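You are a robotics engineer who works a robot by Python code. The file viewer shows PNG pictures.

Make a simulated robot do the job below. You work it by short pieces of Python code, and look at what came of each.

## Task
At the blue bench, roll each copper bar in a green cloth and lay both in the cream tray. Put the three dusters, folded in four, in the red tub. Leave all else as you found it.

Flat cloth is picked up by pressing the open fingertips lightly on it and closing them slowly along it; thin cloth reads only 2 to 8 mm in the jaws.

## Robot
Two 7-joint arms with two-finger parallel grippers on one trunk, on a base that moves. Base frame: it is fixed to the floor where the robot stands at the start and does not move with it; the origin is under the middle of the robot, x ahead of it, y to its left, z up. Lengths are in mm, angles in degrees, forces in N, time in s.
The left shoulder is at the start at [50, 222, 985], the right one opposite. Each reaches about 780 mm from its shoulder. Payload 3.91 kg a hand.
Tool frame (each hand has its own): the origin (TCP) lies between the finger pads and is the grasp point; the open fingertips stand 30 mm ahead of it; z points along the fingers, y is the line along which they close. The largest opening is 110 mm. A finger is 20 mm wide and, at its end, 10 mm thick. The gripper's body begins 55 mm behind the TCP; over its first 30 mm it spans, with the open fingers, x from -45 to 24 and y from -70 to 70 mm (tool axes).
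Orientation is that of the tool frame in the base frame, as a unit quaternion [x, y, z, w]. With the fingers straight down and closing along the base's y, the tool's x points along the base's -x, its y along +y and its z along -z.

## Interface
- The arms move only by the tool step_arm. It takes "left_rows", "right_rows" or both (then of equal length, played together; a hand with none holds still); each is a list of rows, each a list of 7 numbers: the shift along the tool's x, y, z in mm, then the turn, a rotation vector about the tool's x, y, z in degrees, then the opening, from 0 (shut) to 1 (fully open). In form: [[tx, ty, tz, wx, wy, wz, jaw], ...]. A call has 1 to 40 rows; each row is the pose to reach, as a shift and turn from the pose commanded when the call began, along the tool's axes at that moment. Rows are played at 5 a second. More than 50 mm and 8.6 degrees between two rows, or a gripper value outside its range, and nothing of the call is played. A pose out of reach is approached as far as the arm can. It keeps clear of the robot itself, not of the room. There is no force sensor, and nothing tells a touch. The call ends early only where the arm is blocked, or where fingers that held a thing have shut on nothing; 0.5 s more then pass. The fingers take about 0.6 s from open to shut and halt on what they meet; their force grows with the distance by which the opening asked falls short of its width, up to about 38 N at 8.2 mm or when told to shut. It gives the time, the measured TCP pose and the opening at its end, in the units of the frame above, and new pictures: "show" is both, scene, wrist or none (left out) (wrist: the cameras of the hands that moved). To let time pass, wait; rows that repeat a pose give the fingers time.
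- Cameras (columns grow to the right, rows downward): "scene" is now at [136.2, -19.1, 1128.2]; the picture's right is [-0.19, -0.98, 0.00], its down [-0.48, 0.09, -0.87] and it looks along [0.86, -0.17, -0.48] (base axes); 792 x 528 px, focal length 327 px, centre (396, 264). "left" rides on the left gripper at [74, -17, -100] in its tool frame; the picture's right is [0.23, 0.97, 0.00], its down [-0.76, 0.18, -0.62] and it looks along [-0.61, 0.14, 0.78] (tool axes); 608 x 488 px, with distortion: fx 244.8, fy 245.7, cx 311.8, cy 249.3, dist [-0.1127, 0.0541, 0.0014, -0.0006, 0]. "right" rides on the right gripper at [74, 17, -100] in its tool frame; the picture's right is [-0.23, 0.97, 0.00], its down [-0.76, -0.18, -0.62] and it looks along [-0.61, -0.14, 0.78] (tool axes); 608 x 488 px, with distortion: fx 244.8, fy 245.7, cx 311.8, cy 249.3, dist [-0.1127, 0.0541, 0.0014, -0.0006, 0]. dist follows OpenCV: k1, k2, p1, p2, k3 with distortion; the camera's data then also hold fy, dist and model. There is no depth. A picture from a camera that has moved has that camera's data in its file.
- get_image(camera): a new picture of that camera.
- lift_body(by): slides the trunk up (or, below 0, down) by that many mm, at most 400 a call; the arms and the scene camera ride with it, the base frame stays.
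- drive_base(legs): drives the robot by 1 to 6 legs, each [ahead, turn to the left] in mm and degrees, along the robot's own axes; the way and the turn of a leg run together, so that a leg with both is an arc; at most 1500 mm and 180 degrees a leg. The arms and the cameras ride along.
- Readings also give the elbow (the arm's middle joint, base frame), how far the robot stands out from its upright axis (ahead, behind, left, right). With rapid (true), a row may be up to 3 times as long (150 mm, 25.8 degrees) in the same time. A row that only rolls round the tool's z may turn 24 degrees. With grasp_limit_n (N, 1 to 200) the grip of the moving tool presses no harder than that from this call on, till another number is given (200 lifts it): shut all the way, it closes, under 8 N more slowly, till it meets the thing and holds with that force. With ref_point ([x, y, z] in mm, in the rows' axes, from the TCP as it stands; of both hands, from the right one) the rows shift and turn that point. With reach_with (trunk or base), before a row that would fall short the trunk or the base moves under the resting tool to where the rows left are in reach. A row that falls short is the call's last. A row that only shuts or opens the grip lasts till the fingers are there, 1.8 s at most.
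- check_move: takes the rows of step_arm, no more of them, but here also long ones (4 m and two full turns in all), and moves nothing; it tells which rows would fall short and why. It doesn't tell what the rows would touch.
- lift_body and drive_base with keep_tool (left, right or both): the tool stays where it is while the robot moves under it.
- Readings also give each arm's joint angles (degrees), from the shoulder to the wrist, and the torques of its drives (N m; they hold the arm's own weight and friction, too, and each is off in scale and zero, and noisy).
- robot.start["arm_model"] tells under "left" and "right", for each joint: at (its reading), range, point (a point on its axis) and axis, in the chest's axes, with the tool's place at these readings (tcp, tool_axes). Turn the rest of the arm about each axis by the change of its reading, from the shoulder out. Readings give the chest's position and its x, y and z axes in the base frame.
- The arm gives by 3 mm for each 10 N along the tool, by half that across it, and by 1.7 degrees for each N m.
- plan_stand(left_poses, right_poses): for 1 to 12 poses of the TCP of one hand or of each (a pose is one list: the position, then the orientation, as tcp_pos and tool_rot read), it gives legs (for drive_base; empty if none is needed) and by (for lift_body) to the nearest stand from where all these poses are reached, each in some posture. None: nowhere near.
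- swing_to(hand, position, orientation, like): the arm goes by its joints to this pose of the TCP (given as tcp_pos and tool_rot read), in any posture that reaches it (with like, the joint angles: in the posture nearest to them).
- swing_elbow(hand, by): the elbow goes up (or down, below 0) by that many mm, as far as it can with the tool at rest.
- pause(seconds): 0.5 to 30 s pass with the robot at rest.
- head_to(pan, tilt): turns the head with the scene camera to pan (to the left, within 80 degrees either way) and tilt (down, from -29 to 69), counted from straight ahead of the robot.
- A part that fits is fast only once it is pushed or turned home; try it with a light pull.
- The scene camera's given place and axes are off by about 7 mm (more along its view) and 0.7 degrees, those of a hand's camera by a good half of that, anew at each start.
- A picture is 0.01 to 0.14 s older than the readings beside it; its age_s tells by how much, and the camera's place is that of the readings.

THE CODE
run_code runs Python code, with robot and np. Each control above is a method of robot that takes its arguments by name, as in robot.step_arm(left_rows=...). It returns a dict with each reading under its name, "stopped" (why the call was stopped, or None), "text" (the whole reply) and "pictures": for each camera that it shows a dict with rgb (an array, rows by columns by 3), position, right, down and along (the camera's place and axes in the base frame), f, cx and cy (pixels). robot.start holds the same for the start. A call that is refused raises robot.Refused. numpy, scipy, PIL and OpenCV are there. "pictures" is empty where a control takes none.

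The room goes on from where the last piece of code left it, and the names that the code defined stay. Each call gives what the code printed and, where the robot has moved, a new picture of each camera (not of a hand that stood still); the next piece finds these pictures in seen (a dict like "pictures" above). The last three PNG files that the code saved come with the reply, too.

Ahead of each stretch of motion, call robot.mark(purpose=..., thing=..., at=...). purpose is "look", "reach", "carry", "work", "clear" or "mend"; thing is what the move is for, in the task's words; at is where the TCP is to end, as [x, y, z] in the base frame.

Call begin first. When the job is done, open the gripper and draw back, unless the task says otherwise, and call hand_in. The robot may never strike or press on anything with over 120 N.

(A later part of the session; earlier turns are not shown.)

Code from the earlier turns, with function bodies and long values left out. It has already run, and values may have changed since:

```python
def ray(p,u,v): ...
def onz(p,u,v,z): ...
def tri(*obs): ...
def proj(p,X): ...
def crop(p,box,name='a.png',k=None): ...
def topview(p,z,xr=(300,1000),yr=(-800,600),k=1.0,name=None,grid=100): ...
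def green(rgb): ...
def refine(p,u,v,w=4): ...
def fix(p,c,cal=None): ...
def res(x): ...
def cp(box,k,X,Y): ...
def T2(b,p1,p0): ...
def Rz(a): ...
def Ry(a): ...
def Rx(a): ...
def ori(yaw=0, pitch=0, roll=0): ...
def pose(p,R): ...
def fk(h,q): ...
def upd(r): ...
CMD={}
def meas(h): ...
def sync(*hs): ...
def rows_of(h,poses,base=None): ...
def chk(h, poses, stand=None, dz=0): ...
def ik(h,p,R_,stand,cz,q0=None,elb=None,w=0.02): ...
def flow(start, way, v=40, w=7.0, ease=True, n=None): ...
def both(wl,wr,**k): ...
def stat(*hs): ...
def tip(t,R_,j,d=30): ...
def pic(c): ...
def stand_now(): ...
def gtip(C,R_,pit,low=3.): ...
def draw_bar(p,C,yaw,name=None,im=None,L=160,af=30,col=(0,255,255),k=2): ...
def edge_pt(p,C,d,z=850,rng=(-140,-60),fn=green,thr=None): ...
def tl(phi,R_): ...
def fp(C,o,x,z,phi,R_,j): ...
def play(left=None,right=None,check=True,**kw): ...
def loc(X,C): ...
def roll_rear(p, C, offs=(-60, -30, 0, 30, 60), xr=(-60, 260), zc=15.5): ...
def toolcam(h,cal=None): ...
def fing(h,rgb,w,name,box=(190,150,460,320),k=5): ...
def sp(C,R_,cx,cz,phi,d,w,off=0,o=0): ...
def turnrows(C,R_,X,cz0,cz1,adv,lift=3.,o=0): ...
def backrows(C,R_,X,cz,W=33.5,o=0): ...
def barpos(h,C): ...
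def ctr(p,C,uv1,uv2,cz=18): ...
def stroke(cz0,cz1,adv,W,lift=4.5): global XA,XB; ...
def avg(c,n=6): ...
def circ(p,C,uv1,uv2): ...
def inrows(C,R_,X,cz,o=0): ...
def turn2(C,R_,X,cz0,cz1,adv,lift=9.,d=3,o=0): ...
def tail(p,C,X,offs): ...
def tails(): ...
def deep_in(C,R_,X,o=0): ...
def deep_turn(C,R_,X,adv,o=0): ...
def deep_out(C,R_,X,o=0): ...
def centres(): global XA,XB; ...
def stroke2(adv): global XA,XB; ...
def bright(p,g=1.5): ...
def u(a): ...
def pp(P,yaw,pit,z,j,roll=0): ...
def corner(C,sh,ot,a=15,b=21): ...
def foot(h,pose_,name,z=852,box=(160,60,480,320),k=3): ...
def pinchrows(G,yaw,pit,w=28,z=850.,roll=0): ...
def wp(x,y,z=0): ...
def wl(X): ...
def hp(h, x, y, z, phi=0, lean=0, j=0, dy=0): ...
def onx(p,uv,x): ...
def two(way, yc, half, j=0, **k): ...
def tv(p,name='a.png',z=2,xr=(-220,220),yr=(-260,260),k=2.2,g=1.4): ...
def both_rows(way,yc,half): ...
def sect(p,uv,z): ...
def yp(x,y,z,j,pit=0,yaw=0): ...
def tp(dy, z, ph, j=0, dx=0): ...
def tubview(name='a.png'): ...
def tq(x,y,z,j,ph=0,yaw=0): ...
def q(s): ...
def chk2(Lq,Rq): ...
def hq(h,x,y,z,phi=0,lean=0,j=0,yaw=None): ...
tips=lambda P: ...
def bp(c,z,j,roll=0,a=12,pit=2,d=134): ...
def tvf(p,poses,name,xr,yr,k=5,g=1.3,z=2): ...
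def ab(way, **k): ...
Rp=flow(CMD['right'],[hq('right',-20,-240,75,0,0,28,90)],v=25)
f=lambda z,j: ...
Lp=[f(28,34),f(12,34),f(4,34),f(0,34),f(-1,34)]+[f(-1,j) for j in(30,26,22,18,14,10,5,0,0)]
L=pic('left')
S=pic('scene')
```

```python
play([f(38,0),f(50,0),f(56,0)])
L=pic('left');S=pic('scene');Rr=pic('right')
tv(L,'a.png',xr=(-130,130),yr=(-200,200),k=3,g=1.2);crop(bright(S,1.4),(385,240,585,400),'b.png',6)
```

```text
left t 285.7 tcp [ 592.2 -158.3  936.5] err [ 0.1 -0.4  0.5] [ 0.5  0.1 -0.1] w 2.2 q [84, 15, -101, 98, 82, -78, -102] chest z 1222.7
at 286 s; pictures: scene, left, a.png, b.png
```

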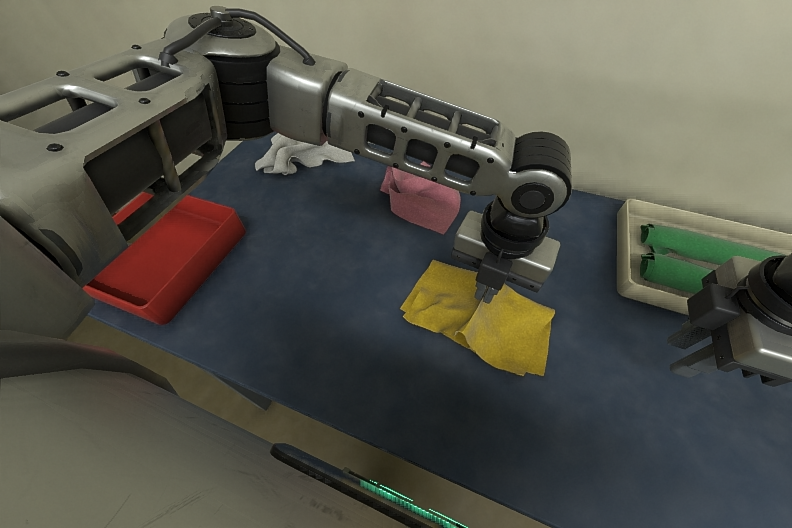

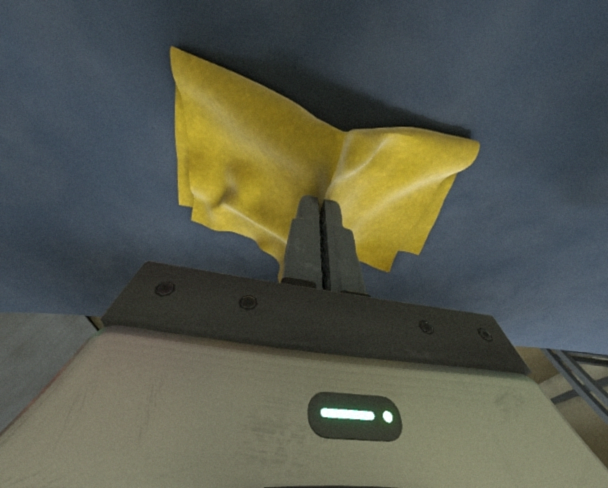

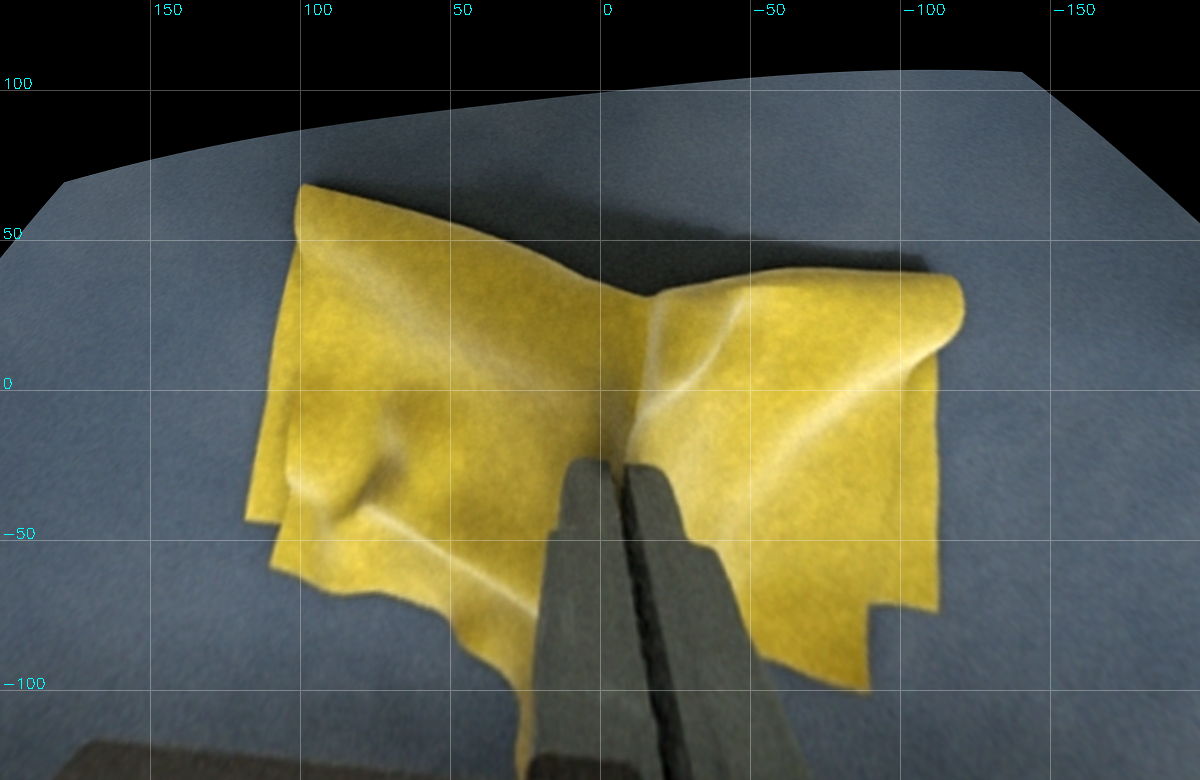

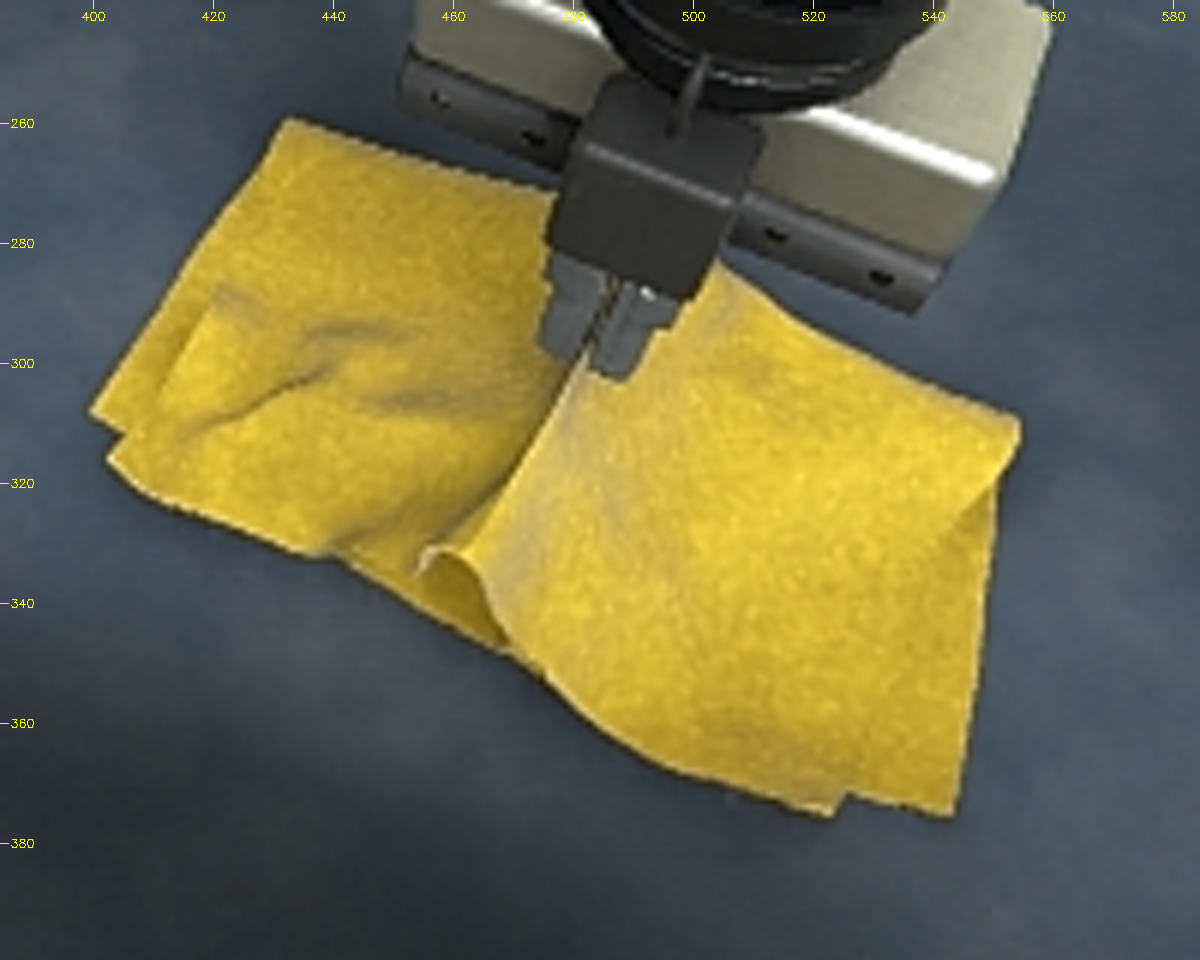

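```python
robot.mark(purpose='mend',thing='yellow duster',at=[float(v) for v in f(0,0)[0]])
play([f(44,0),f(28,0),f(14,0),f(5,0),f(1.6,0)]+[f(1.6,j) for j in(8,16,24,32,40,48)])
L=pic('left');S=pic('scene')
tv(L,'a.png',xr=(-130,130),yr=(-200,200),k=3,g=1.2);tv(S,'b.png',xr=(-130,130),yr=(-200,200),k=3);
```

```text
left t 288.4 tcp [ 592.4 -158.5  882.7] err [ 0.3 -0.6  1.1] [ 0.3 -0.  -0.2] w 47.2 q [79, 13, -106, 93, 78, -73, -103] chest z 1222.3
at 288 s; pictures: scene, left, a.png, b.png
```

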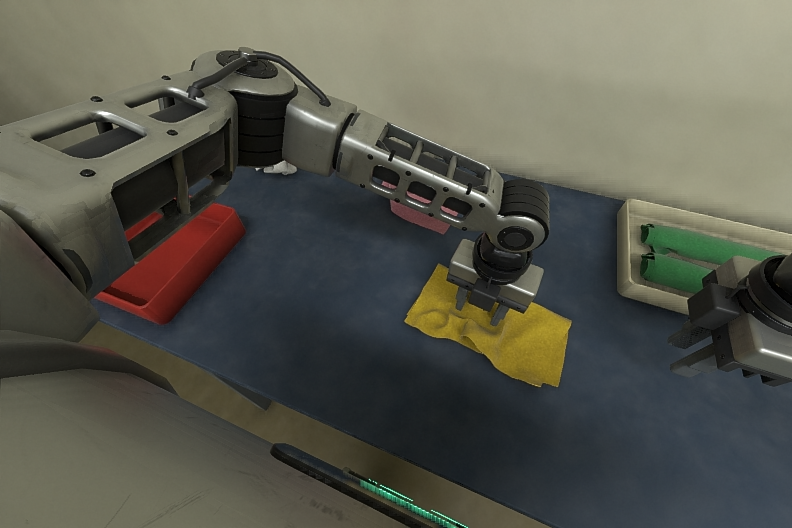

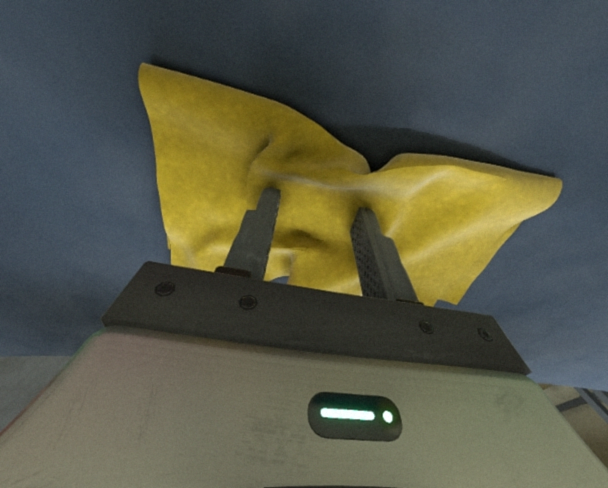

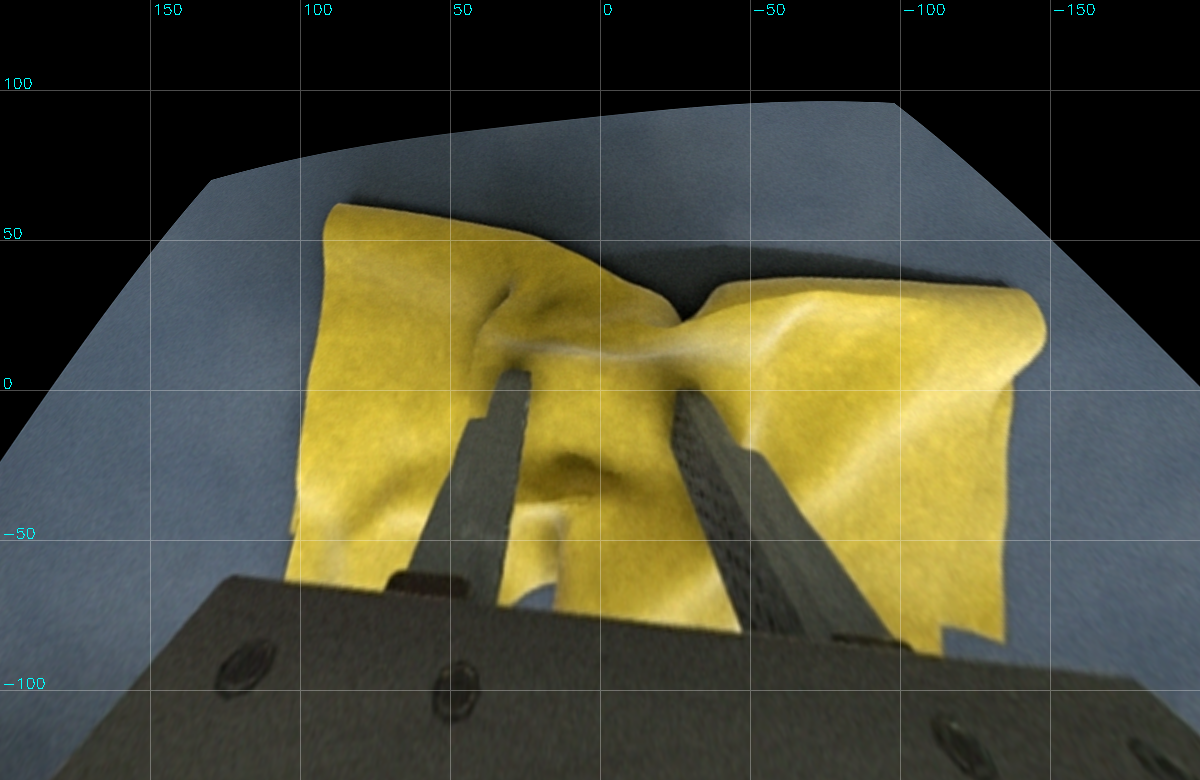

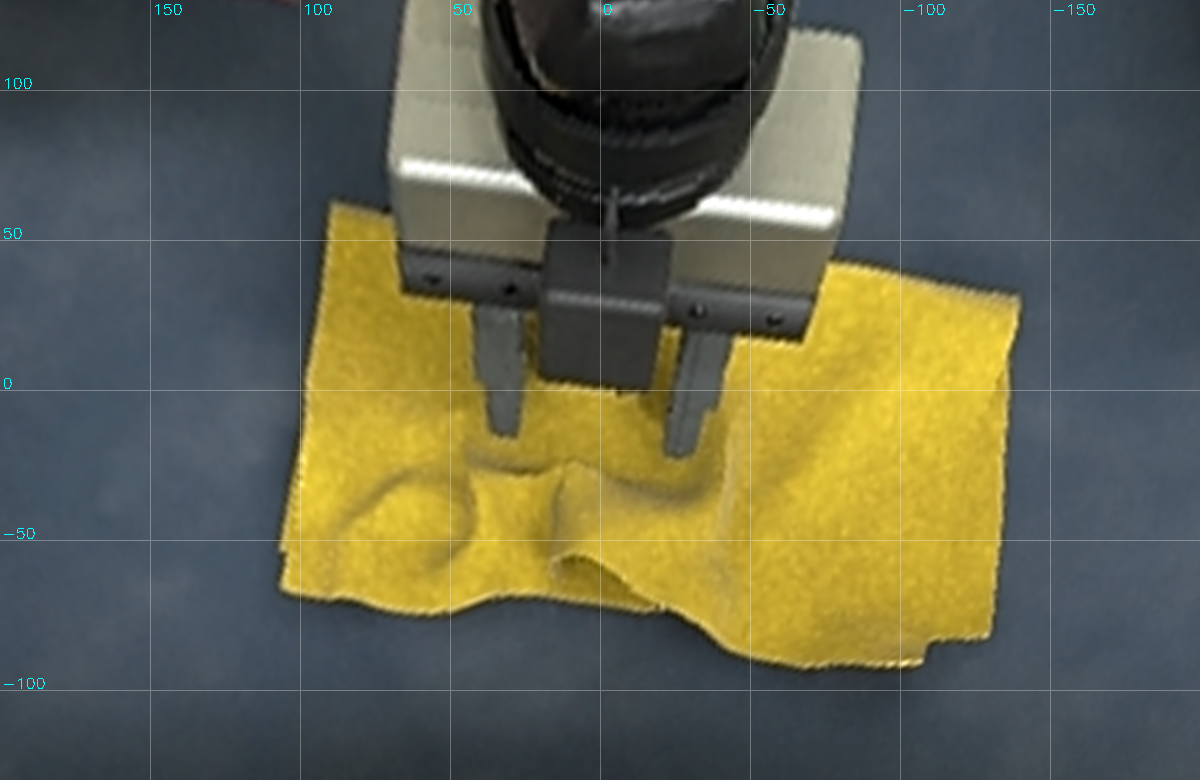

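```python
wl_=[hq('left',-8,3,22,0,0,44,-186),hq('left',-10,50,32,0,0,16,-186),hq('left',-12,82,16,0,0,0,-186)]
wr_=[hq('right',-28,-150,50,0,0,48,86),hq('right',-36,-94,16,0,0,48,84)]
Lp,Rp=both(wl_,wr_,v=26)
gl=lambda z:hq('left',-12,82,z,0,0,0,-186)
gr=lambda d,z:hq('right',-36-d*.1,-94-d,z,0,0,48,84)
Lp+=[gl(6),gl(1),gl(0)];Rp+=[gr(0,7),gr(0,2.5),gr(0,1.4),gr(0,1.4)]+[gr(d,1.4) for d in(6,14,22,30,37,38)]
robot.mark(purpose='mend',thing='yellow duster',at=[float(v) for v in Rp[-1][0]])
play(Lp,Rp)
L=pic('left');S=pic('scene')
tv(L,'a.png',xr=(-130,130),yr=(-200,200),k=3,g=1.2);tv(S,'b.png',xr=(-130,130),yr=(-200,200),k=3);
```

```text
left t 292.6 tcp [594.8 -78.4 882.7] err [ 0.2 -1.1  2.7] [-0.2  0.1  0.2] w 0.0 q [81, 28, -108, 104, 76, -71, -106] chest z 1222.1
right t 292.6 tcp [ 550.2 -286.9  882.7] err [0.5 1.5 1.3] [ 0.2 -0.  -0.3] w 47.9 q [88, 36, -118, 114, 75, -64, -2] chest z 1222.1
at 293 s; pictures: scene, right, left, a.png, b.png
```

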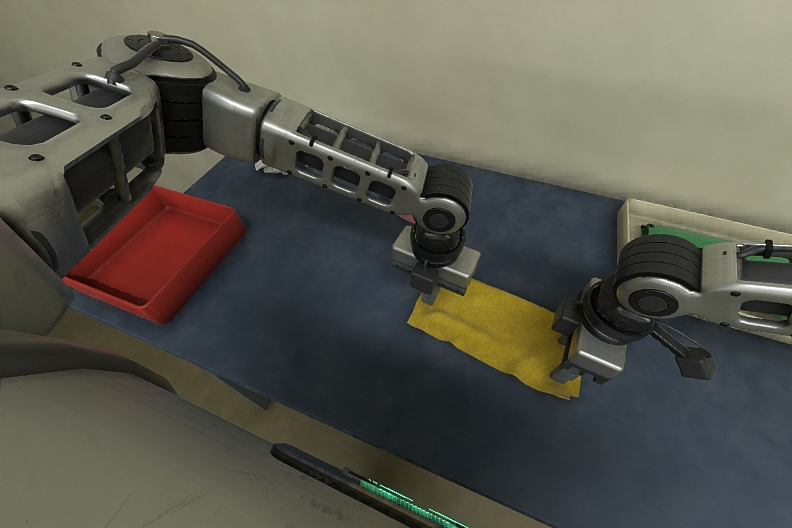

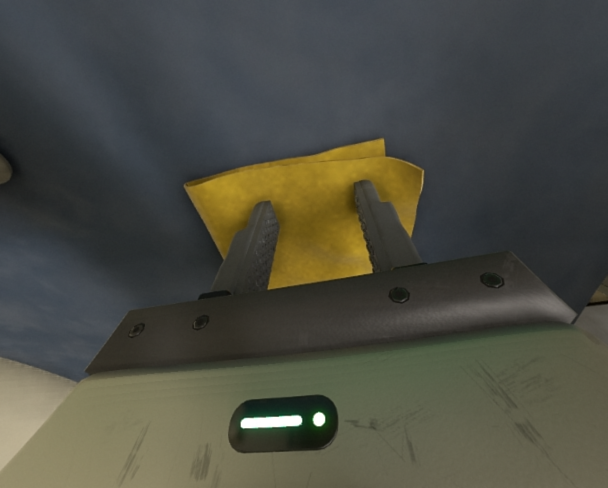

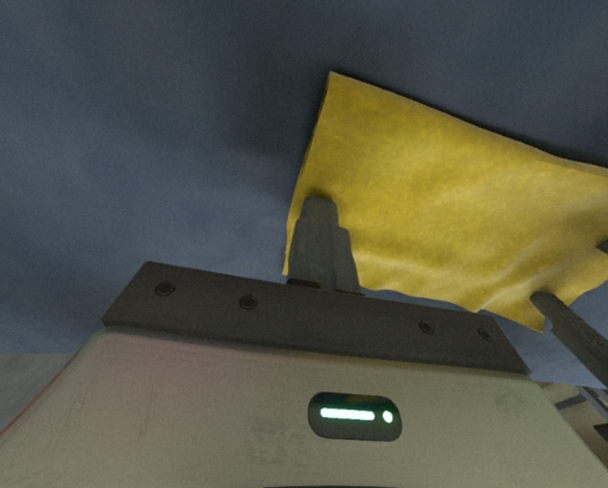

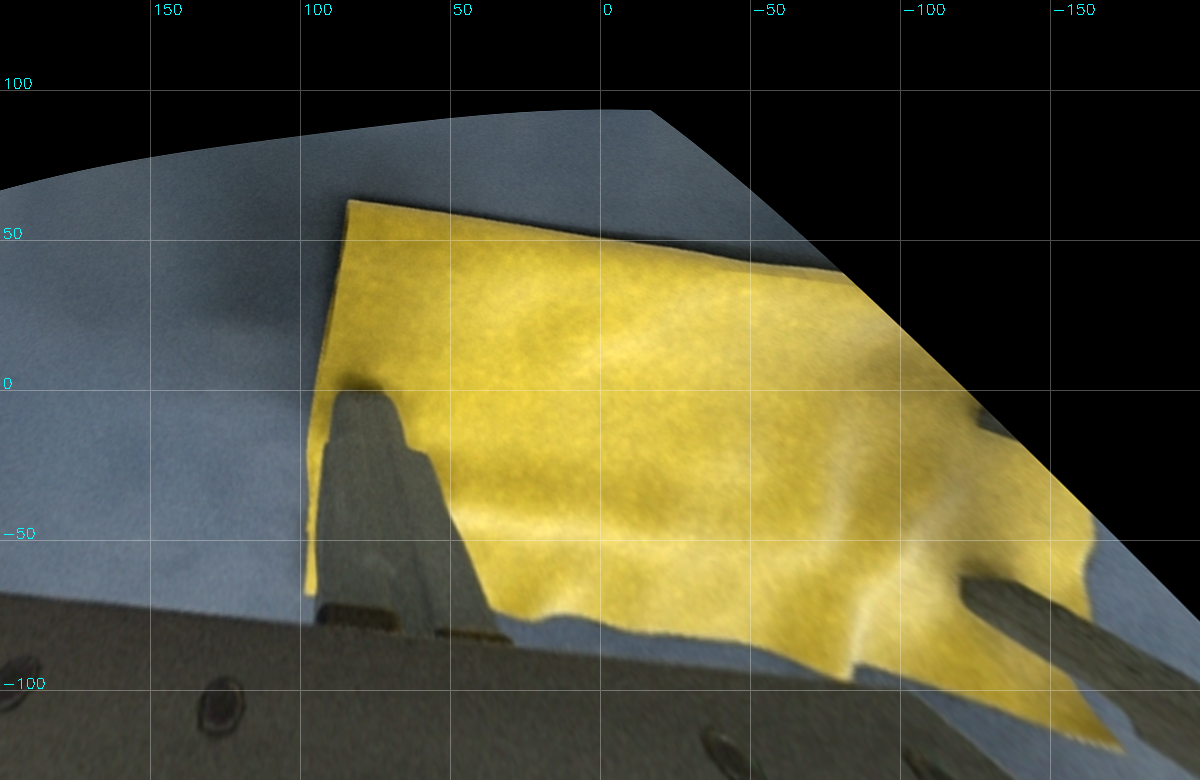

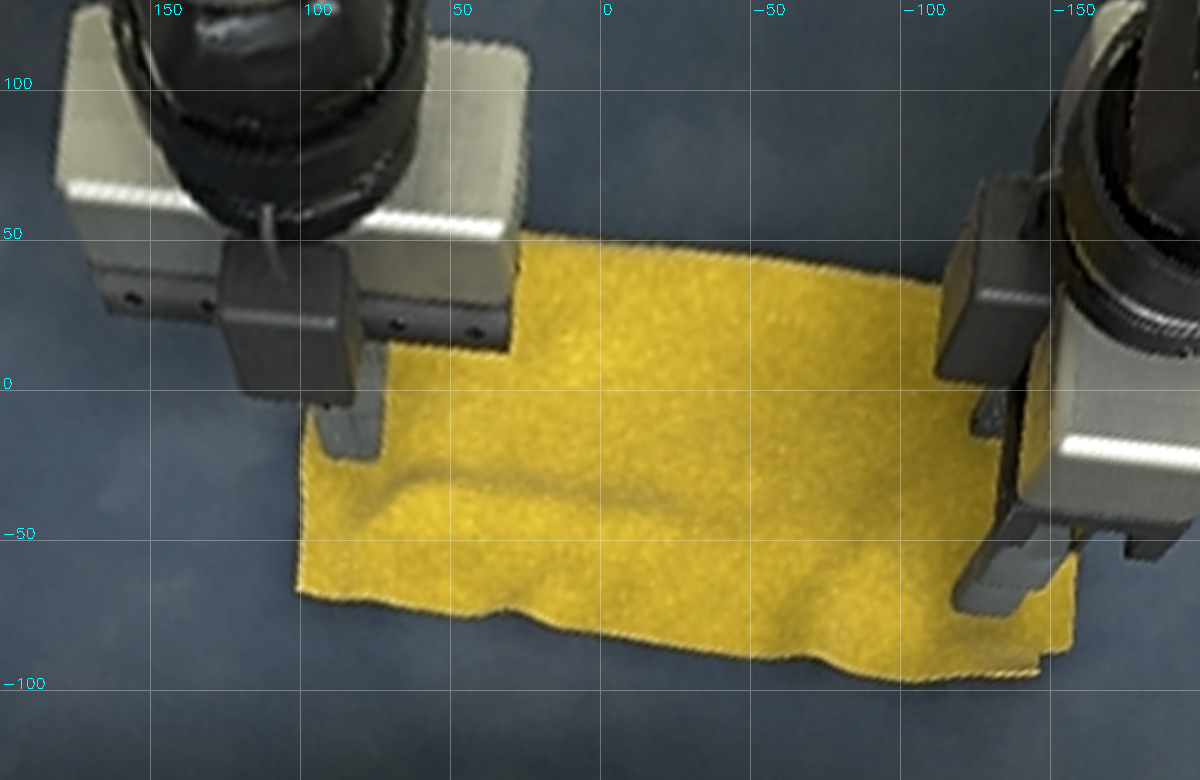

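```python
wl_=[hq('left',-10,78,18,0,0,6,-186),hq('left',12,10,36,0,0,30,-187),hq('left',30,-40,32,0,0,36,-188)]
wr_=[hq('right',-40,-136,22,0,0,48,84),hq('right',-25,-220,62,0,0,34,88),hq('right',-10,-280,80,0,0,28,90)]
Lp,Rp=both(wl_,wr_,v=30)
robot.mark(purpose='reach',thing='yellow duster',at=[float(v) for v in hq('left',30,-40,0)[0]])
play(Lp,Rp)
L=pic('left');S=pic('scene')
tvf(L,[hq('left',30,-40,0,0,0,36,-188)],'a.png',(-130,130),(-220,180),k=3,g=1.2);tv(S,'b.png',xr=(-130,130),yr=(-220,180),k=3);
```

```text
left t 294.7 tcp [ 626.7 -203.1  912.3] err [ 0.  -0.8  0.3] [0.2 0.4 0.1] w 34.9 q [81, 5, -101, 80, 83, -77, -111] chest z 1223.5
right t 294.7 tcp [ 567.9 -438.5  960.1] err [ 0.3 -0.2  0.1] [ 0.  0. -0.] w 27.7 q [101, 63, -118, 115, 87, -71, -39] chest z 1223.5
at 295 s; pictures: scene, right, left, a.png, b.png
```

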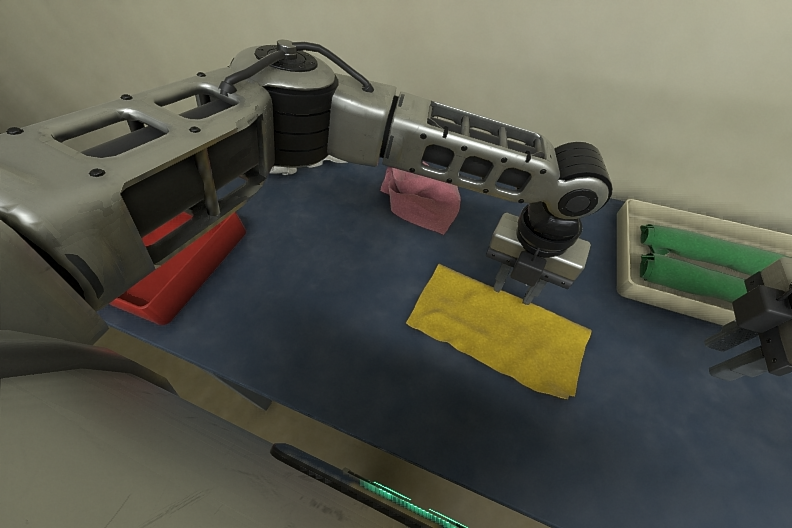

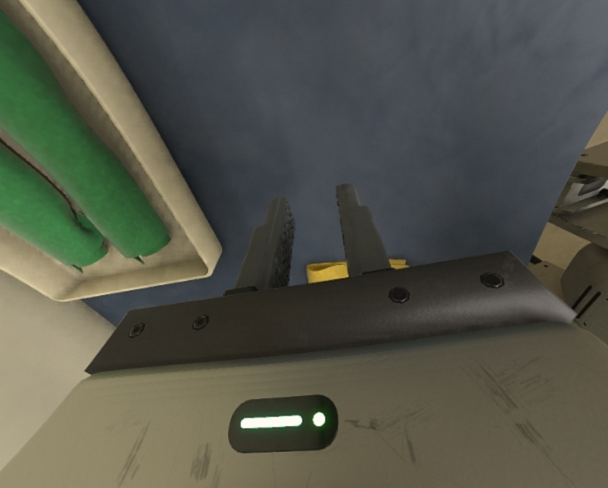

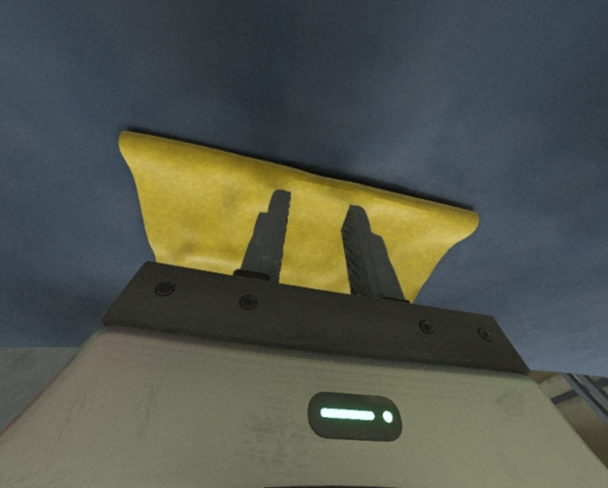

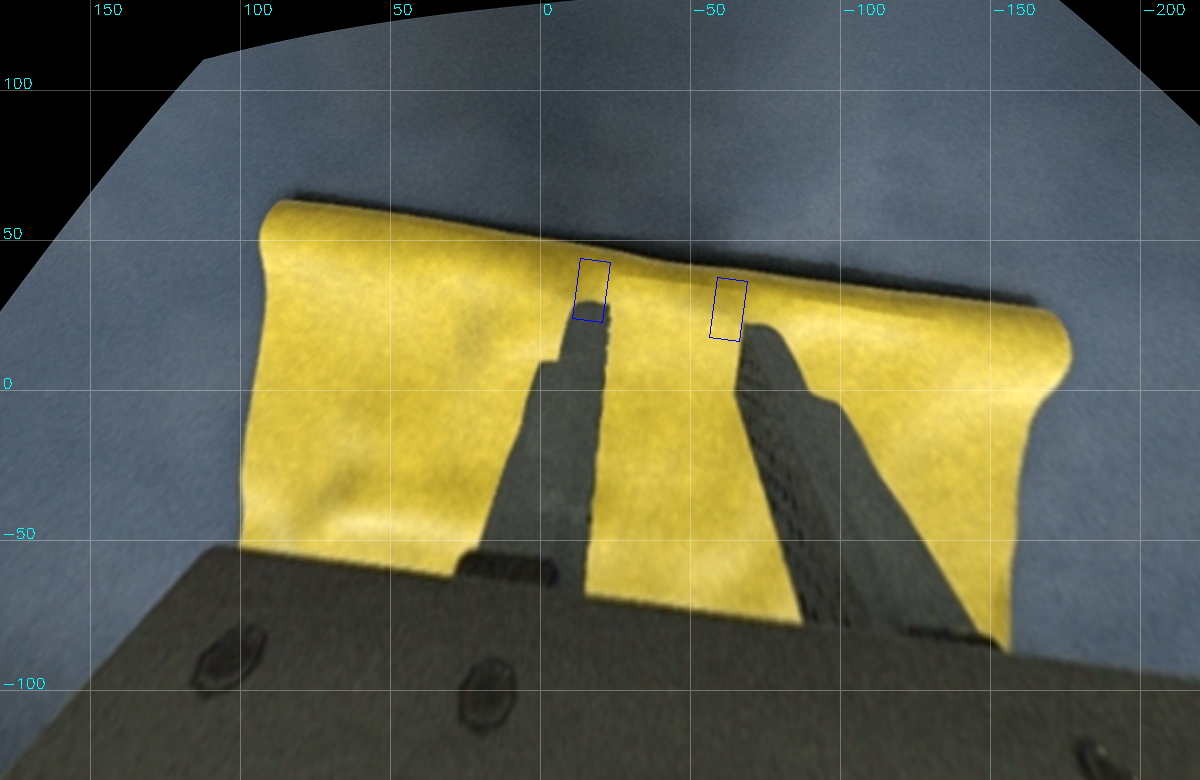

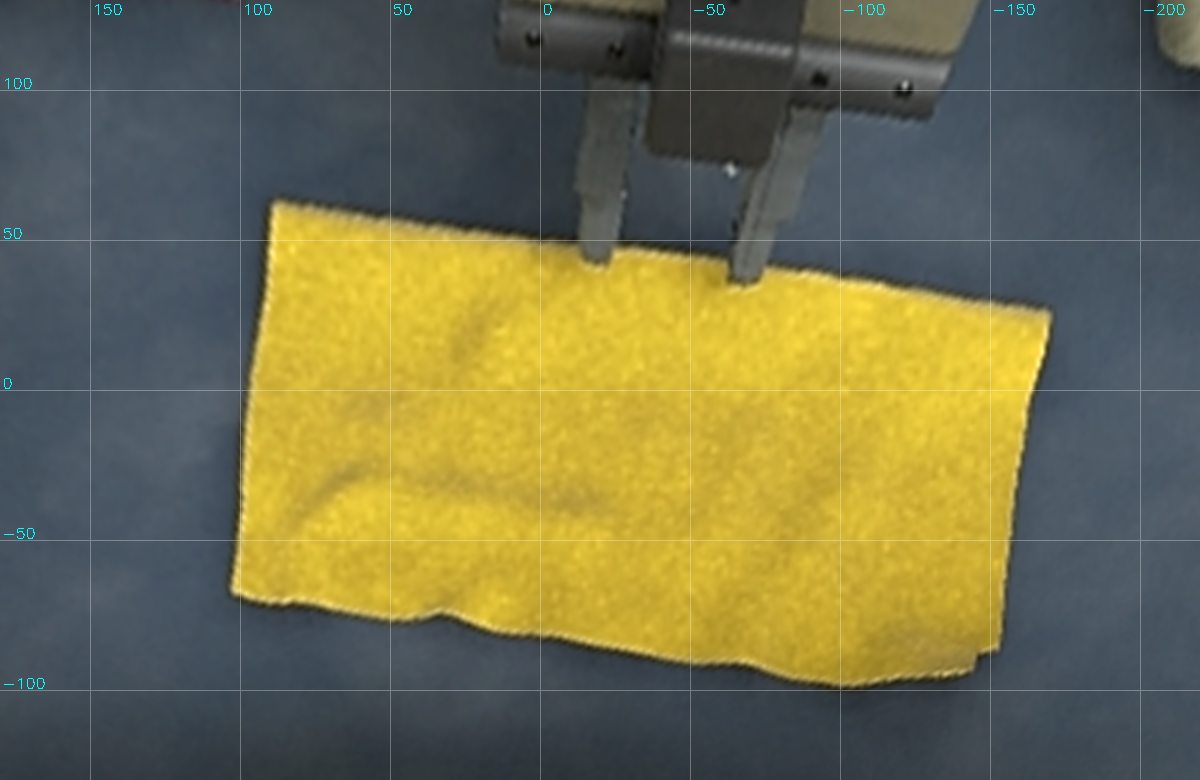

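```python
T0=np.array([43.5,-39.5]);TD=u(173.3)[:2]
def f(s,z,j,dy=0): P=T0+s*TD;return hq('left',P[0],P[1]+dy,z,0,0,j,-187)
Lp=[f(17,18,38),f(17,7,38),f(17,1,38),f(17,-1,38)]+[f(17,-1,j) for j in(34,29.5,25,20.5,16,11.5,6,0,0)]
play(Lp)
L=pic('left');S=pic('scene')
tv(L,'a.png',xr=(-130,130),yr=(-220,180),k=3,g=1.2);tv(S,'b.png',xr=(-130,130),yr=(-220,180),k=3);
```

```text
left t 303.8 tcp [ 623.9 -200.6  882.1] err [ 0.4 -1.1  3.1] [-0.  -0.1  0.1] w 2.2 q [78, 4, -104, 78, 81, -73, -110] chest z 1222.4
at 304 s; pictures: scene, left, a.png, b.png
```

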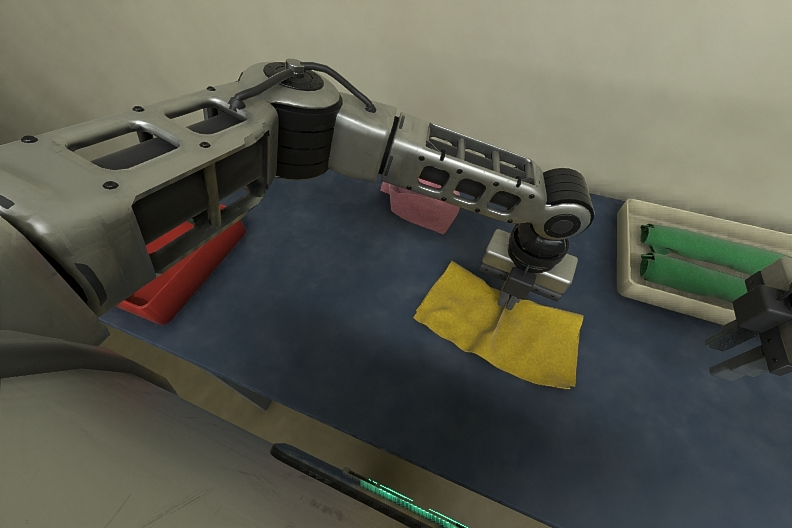

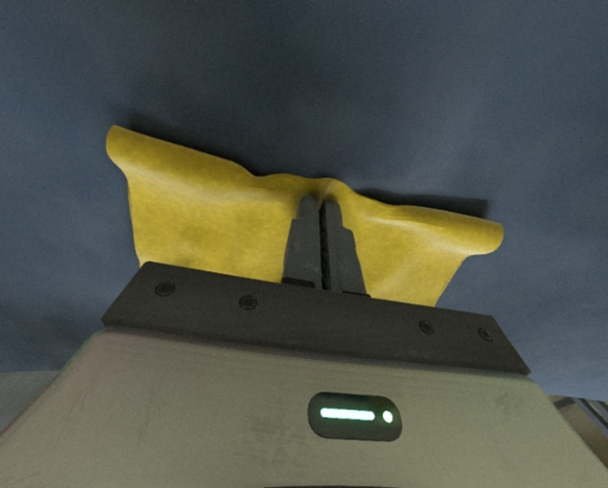

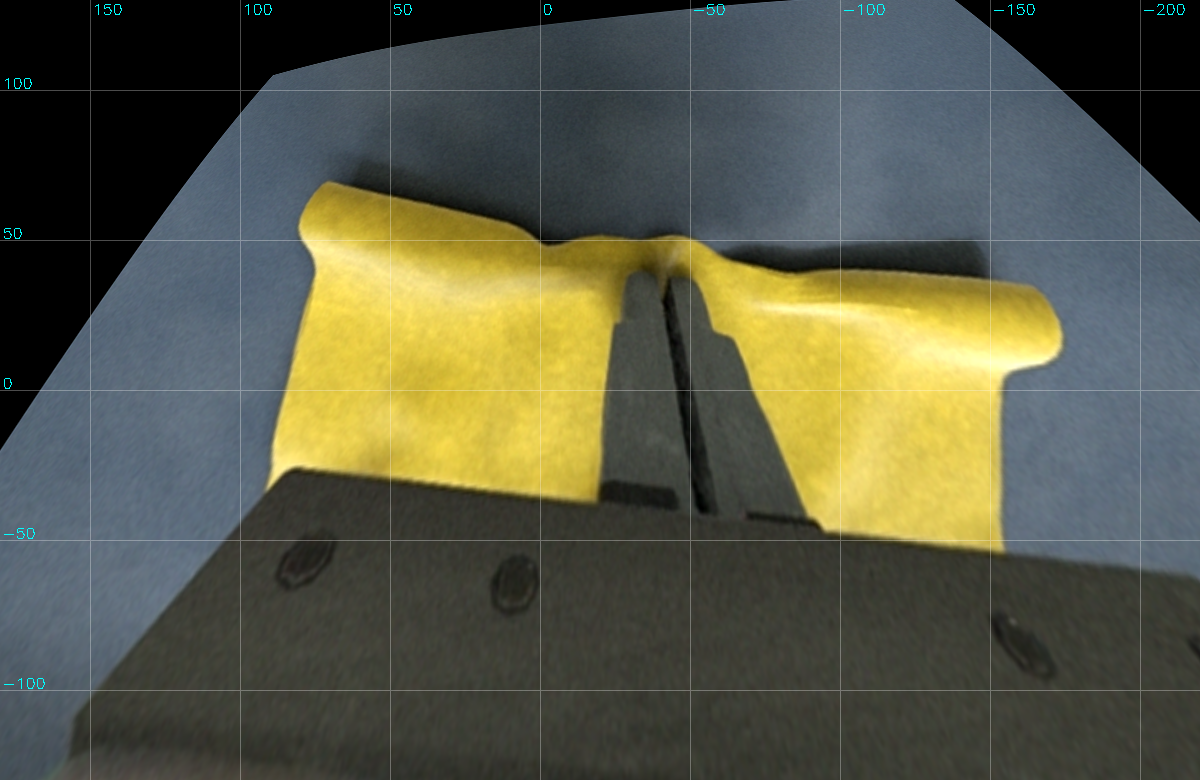

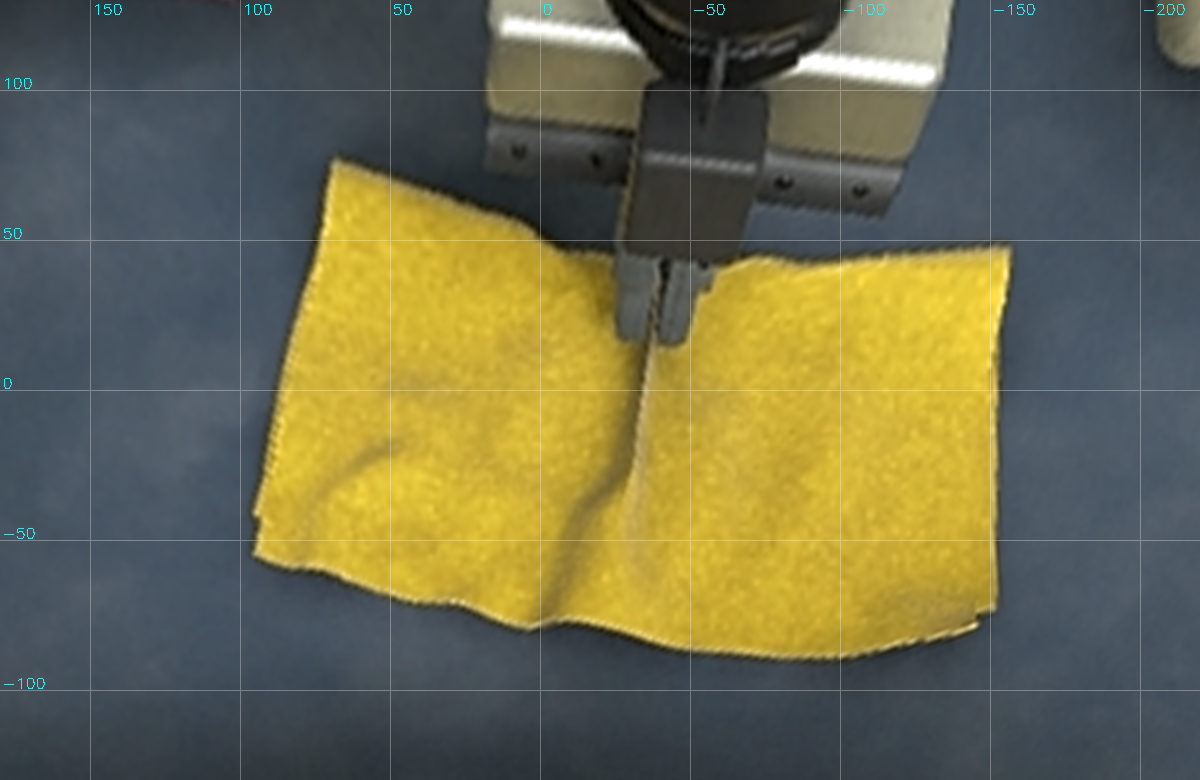

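```python
crop(bright(L,1.5),(230,140,420,250),'c.png',6)
robot.mark(purpose='work',thing='yellow duster',at=[float(v) for v in f(22,42,0)[0]])
play([f(17,6,0),f(18,18,0),f(20,32,0),f(22,42,0)])
L=pic('left');S=pic('scene')
crop(bright(L,1.4),(130,90,510,310),'a.png',3);tv(S,'b.png',xr=(-130,130),yr=(-220,180),k=3);
```

```text
left t 305.1 tcp [ 618.6 -198.8  922.2] err [-0.  -0.2  0.2] [0.  0.  0.1] w 2.2 q [82, 6, -101, 84, 83, -77, -108] chest z 1222.4
at 305 s; pictures: scene, left, c.png, a.png, b.png
```

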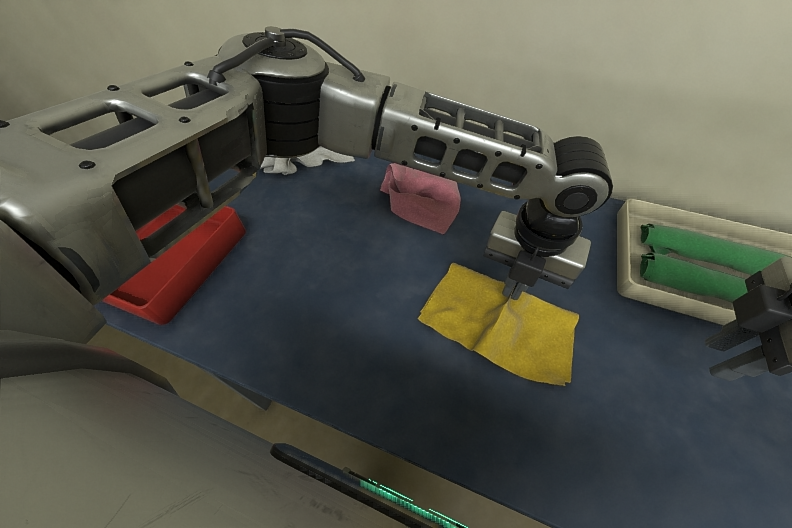

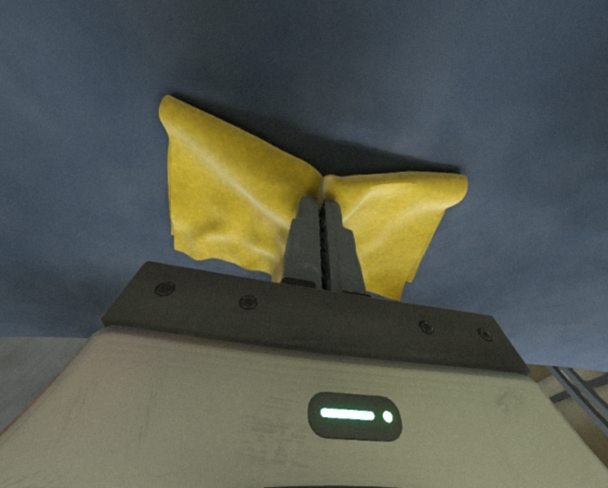

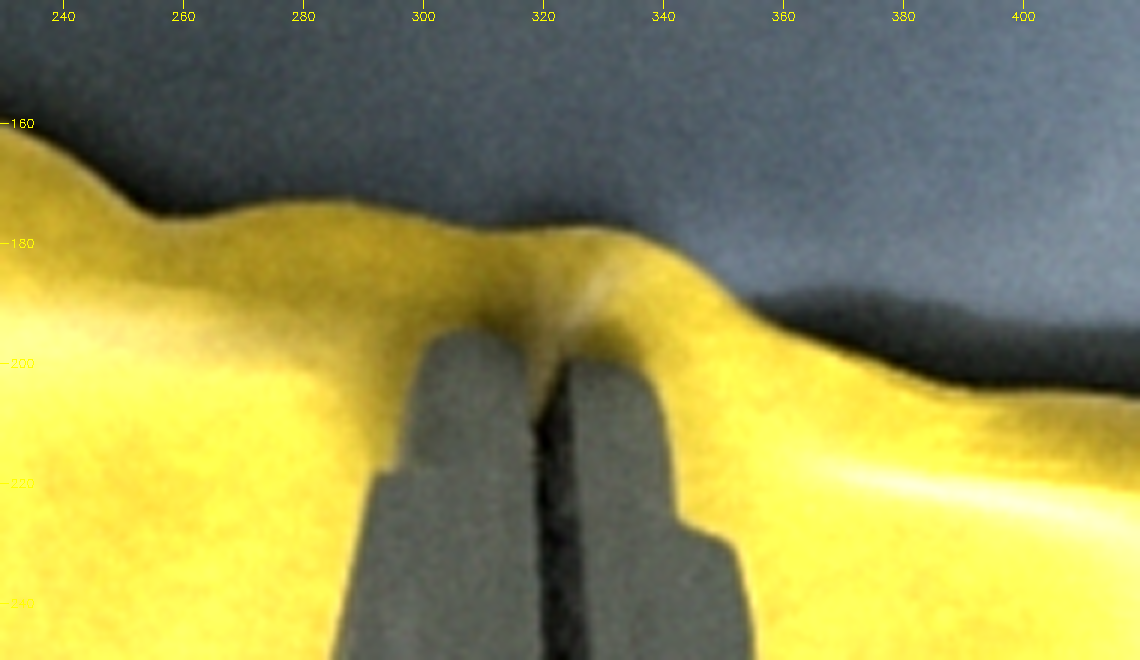

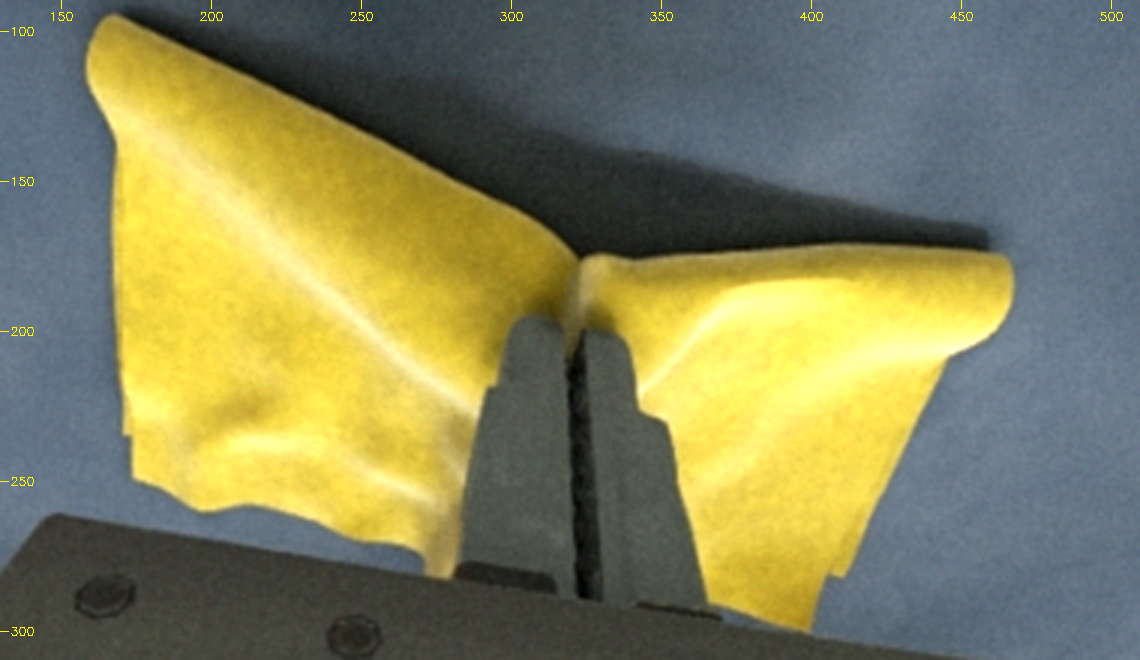

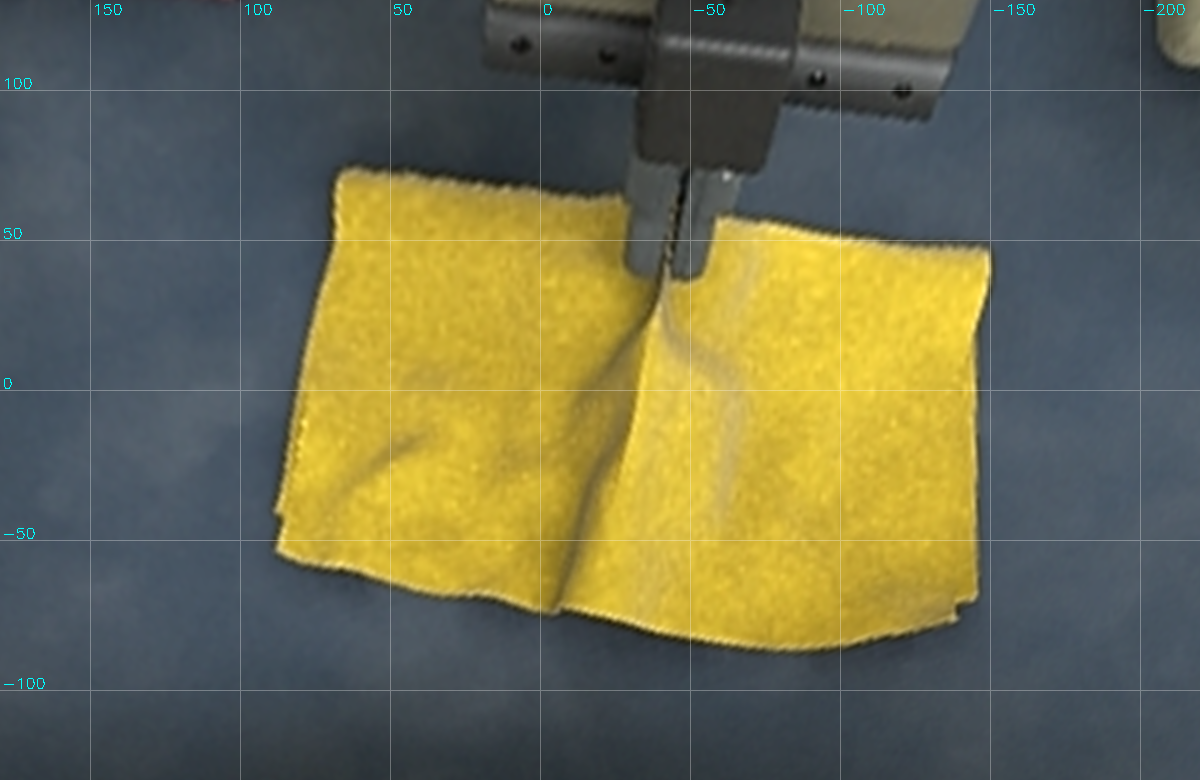

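```python
Lp=[f(22,36,0),f(22,34,20),f(24,34,42),f(40,32,42),f(54,22,42),f(56,10,42),f(56,3,42),f(56,0,42)]
robot.mark(purpose='reach',thing='yellow duster',at=[float(v) for v in f(56,0,0)[0]])
play(Lp)
L=pic('left');S=pic('scene')
tv(L,'a.png',xr=(-130,130),yr=(-220,180),k=3,g=1.2);tv(S,'b.png',xr=(-130,130),yr=(-220,180),k=3);
```

```text
left t 307.0 tcp [ 584.9 -193.   882.2] err [-0.4 -1.1  2.2] [0.  0.  0.2] w 42.5 q [78, 7, -105, 89, 78, -73, -101] chest z 1222.7
at 307 s; pictures: scene, left, a.png, b.png
```

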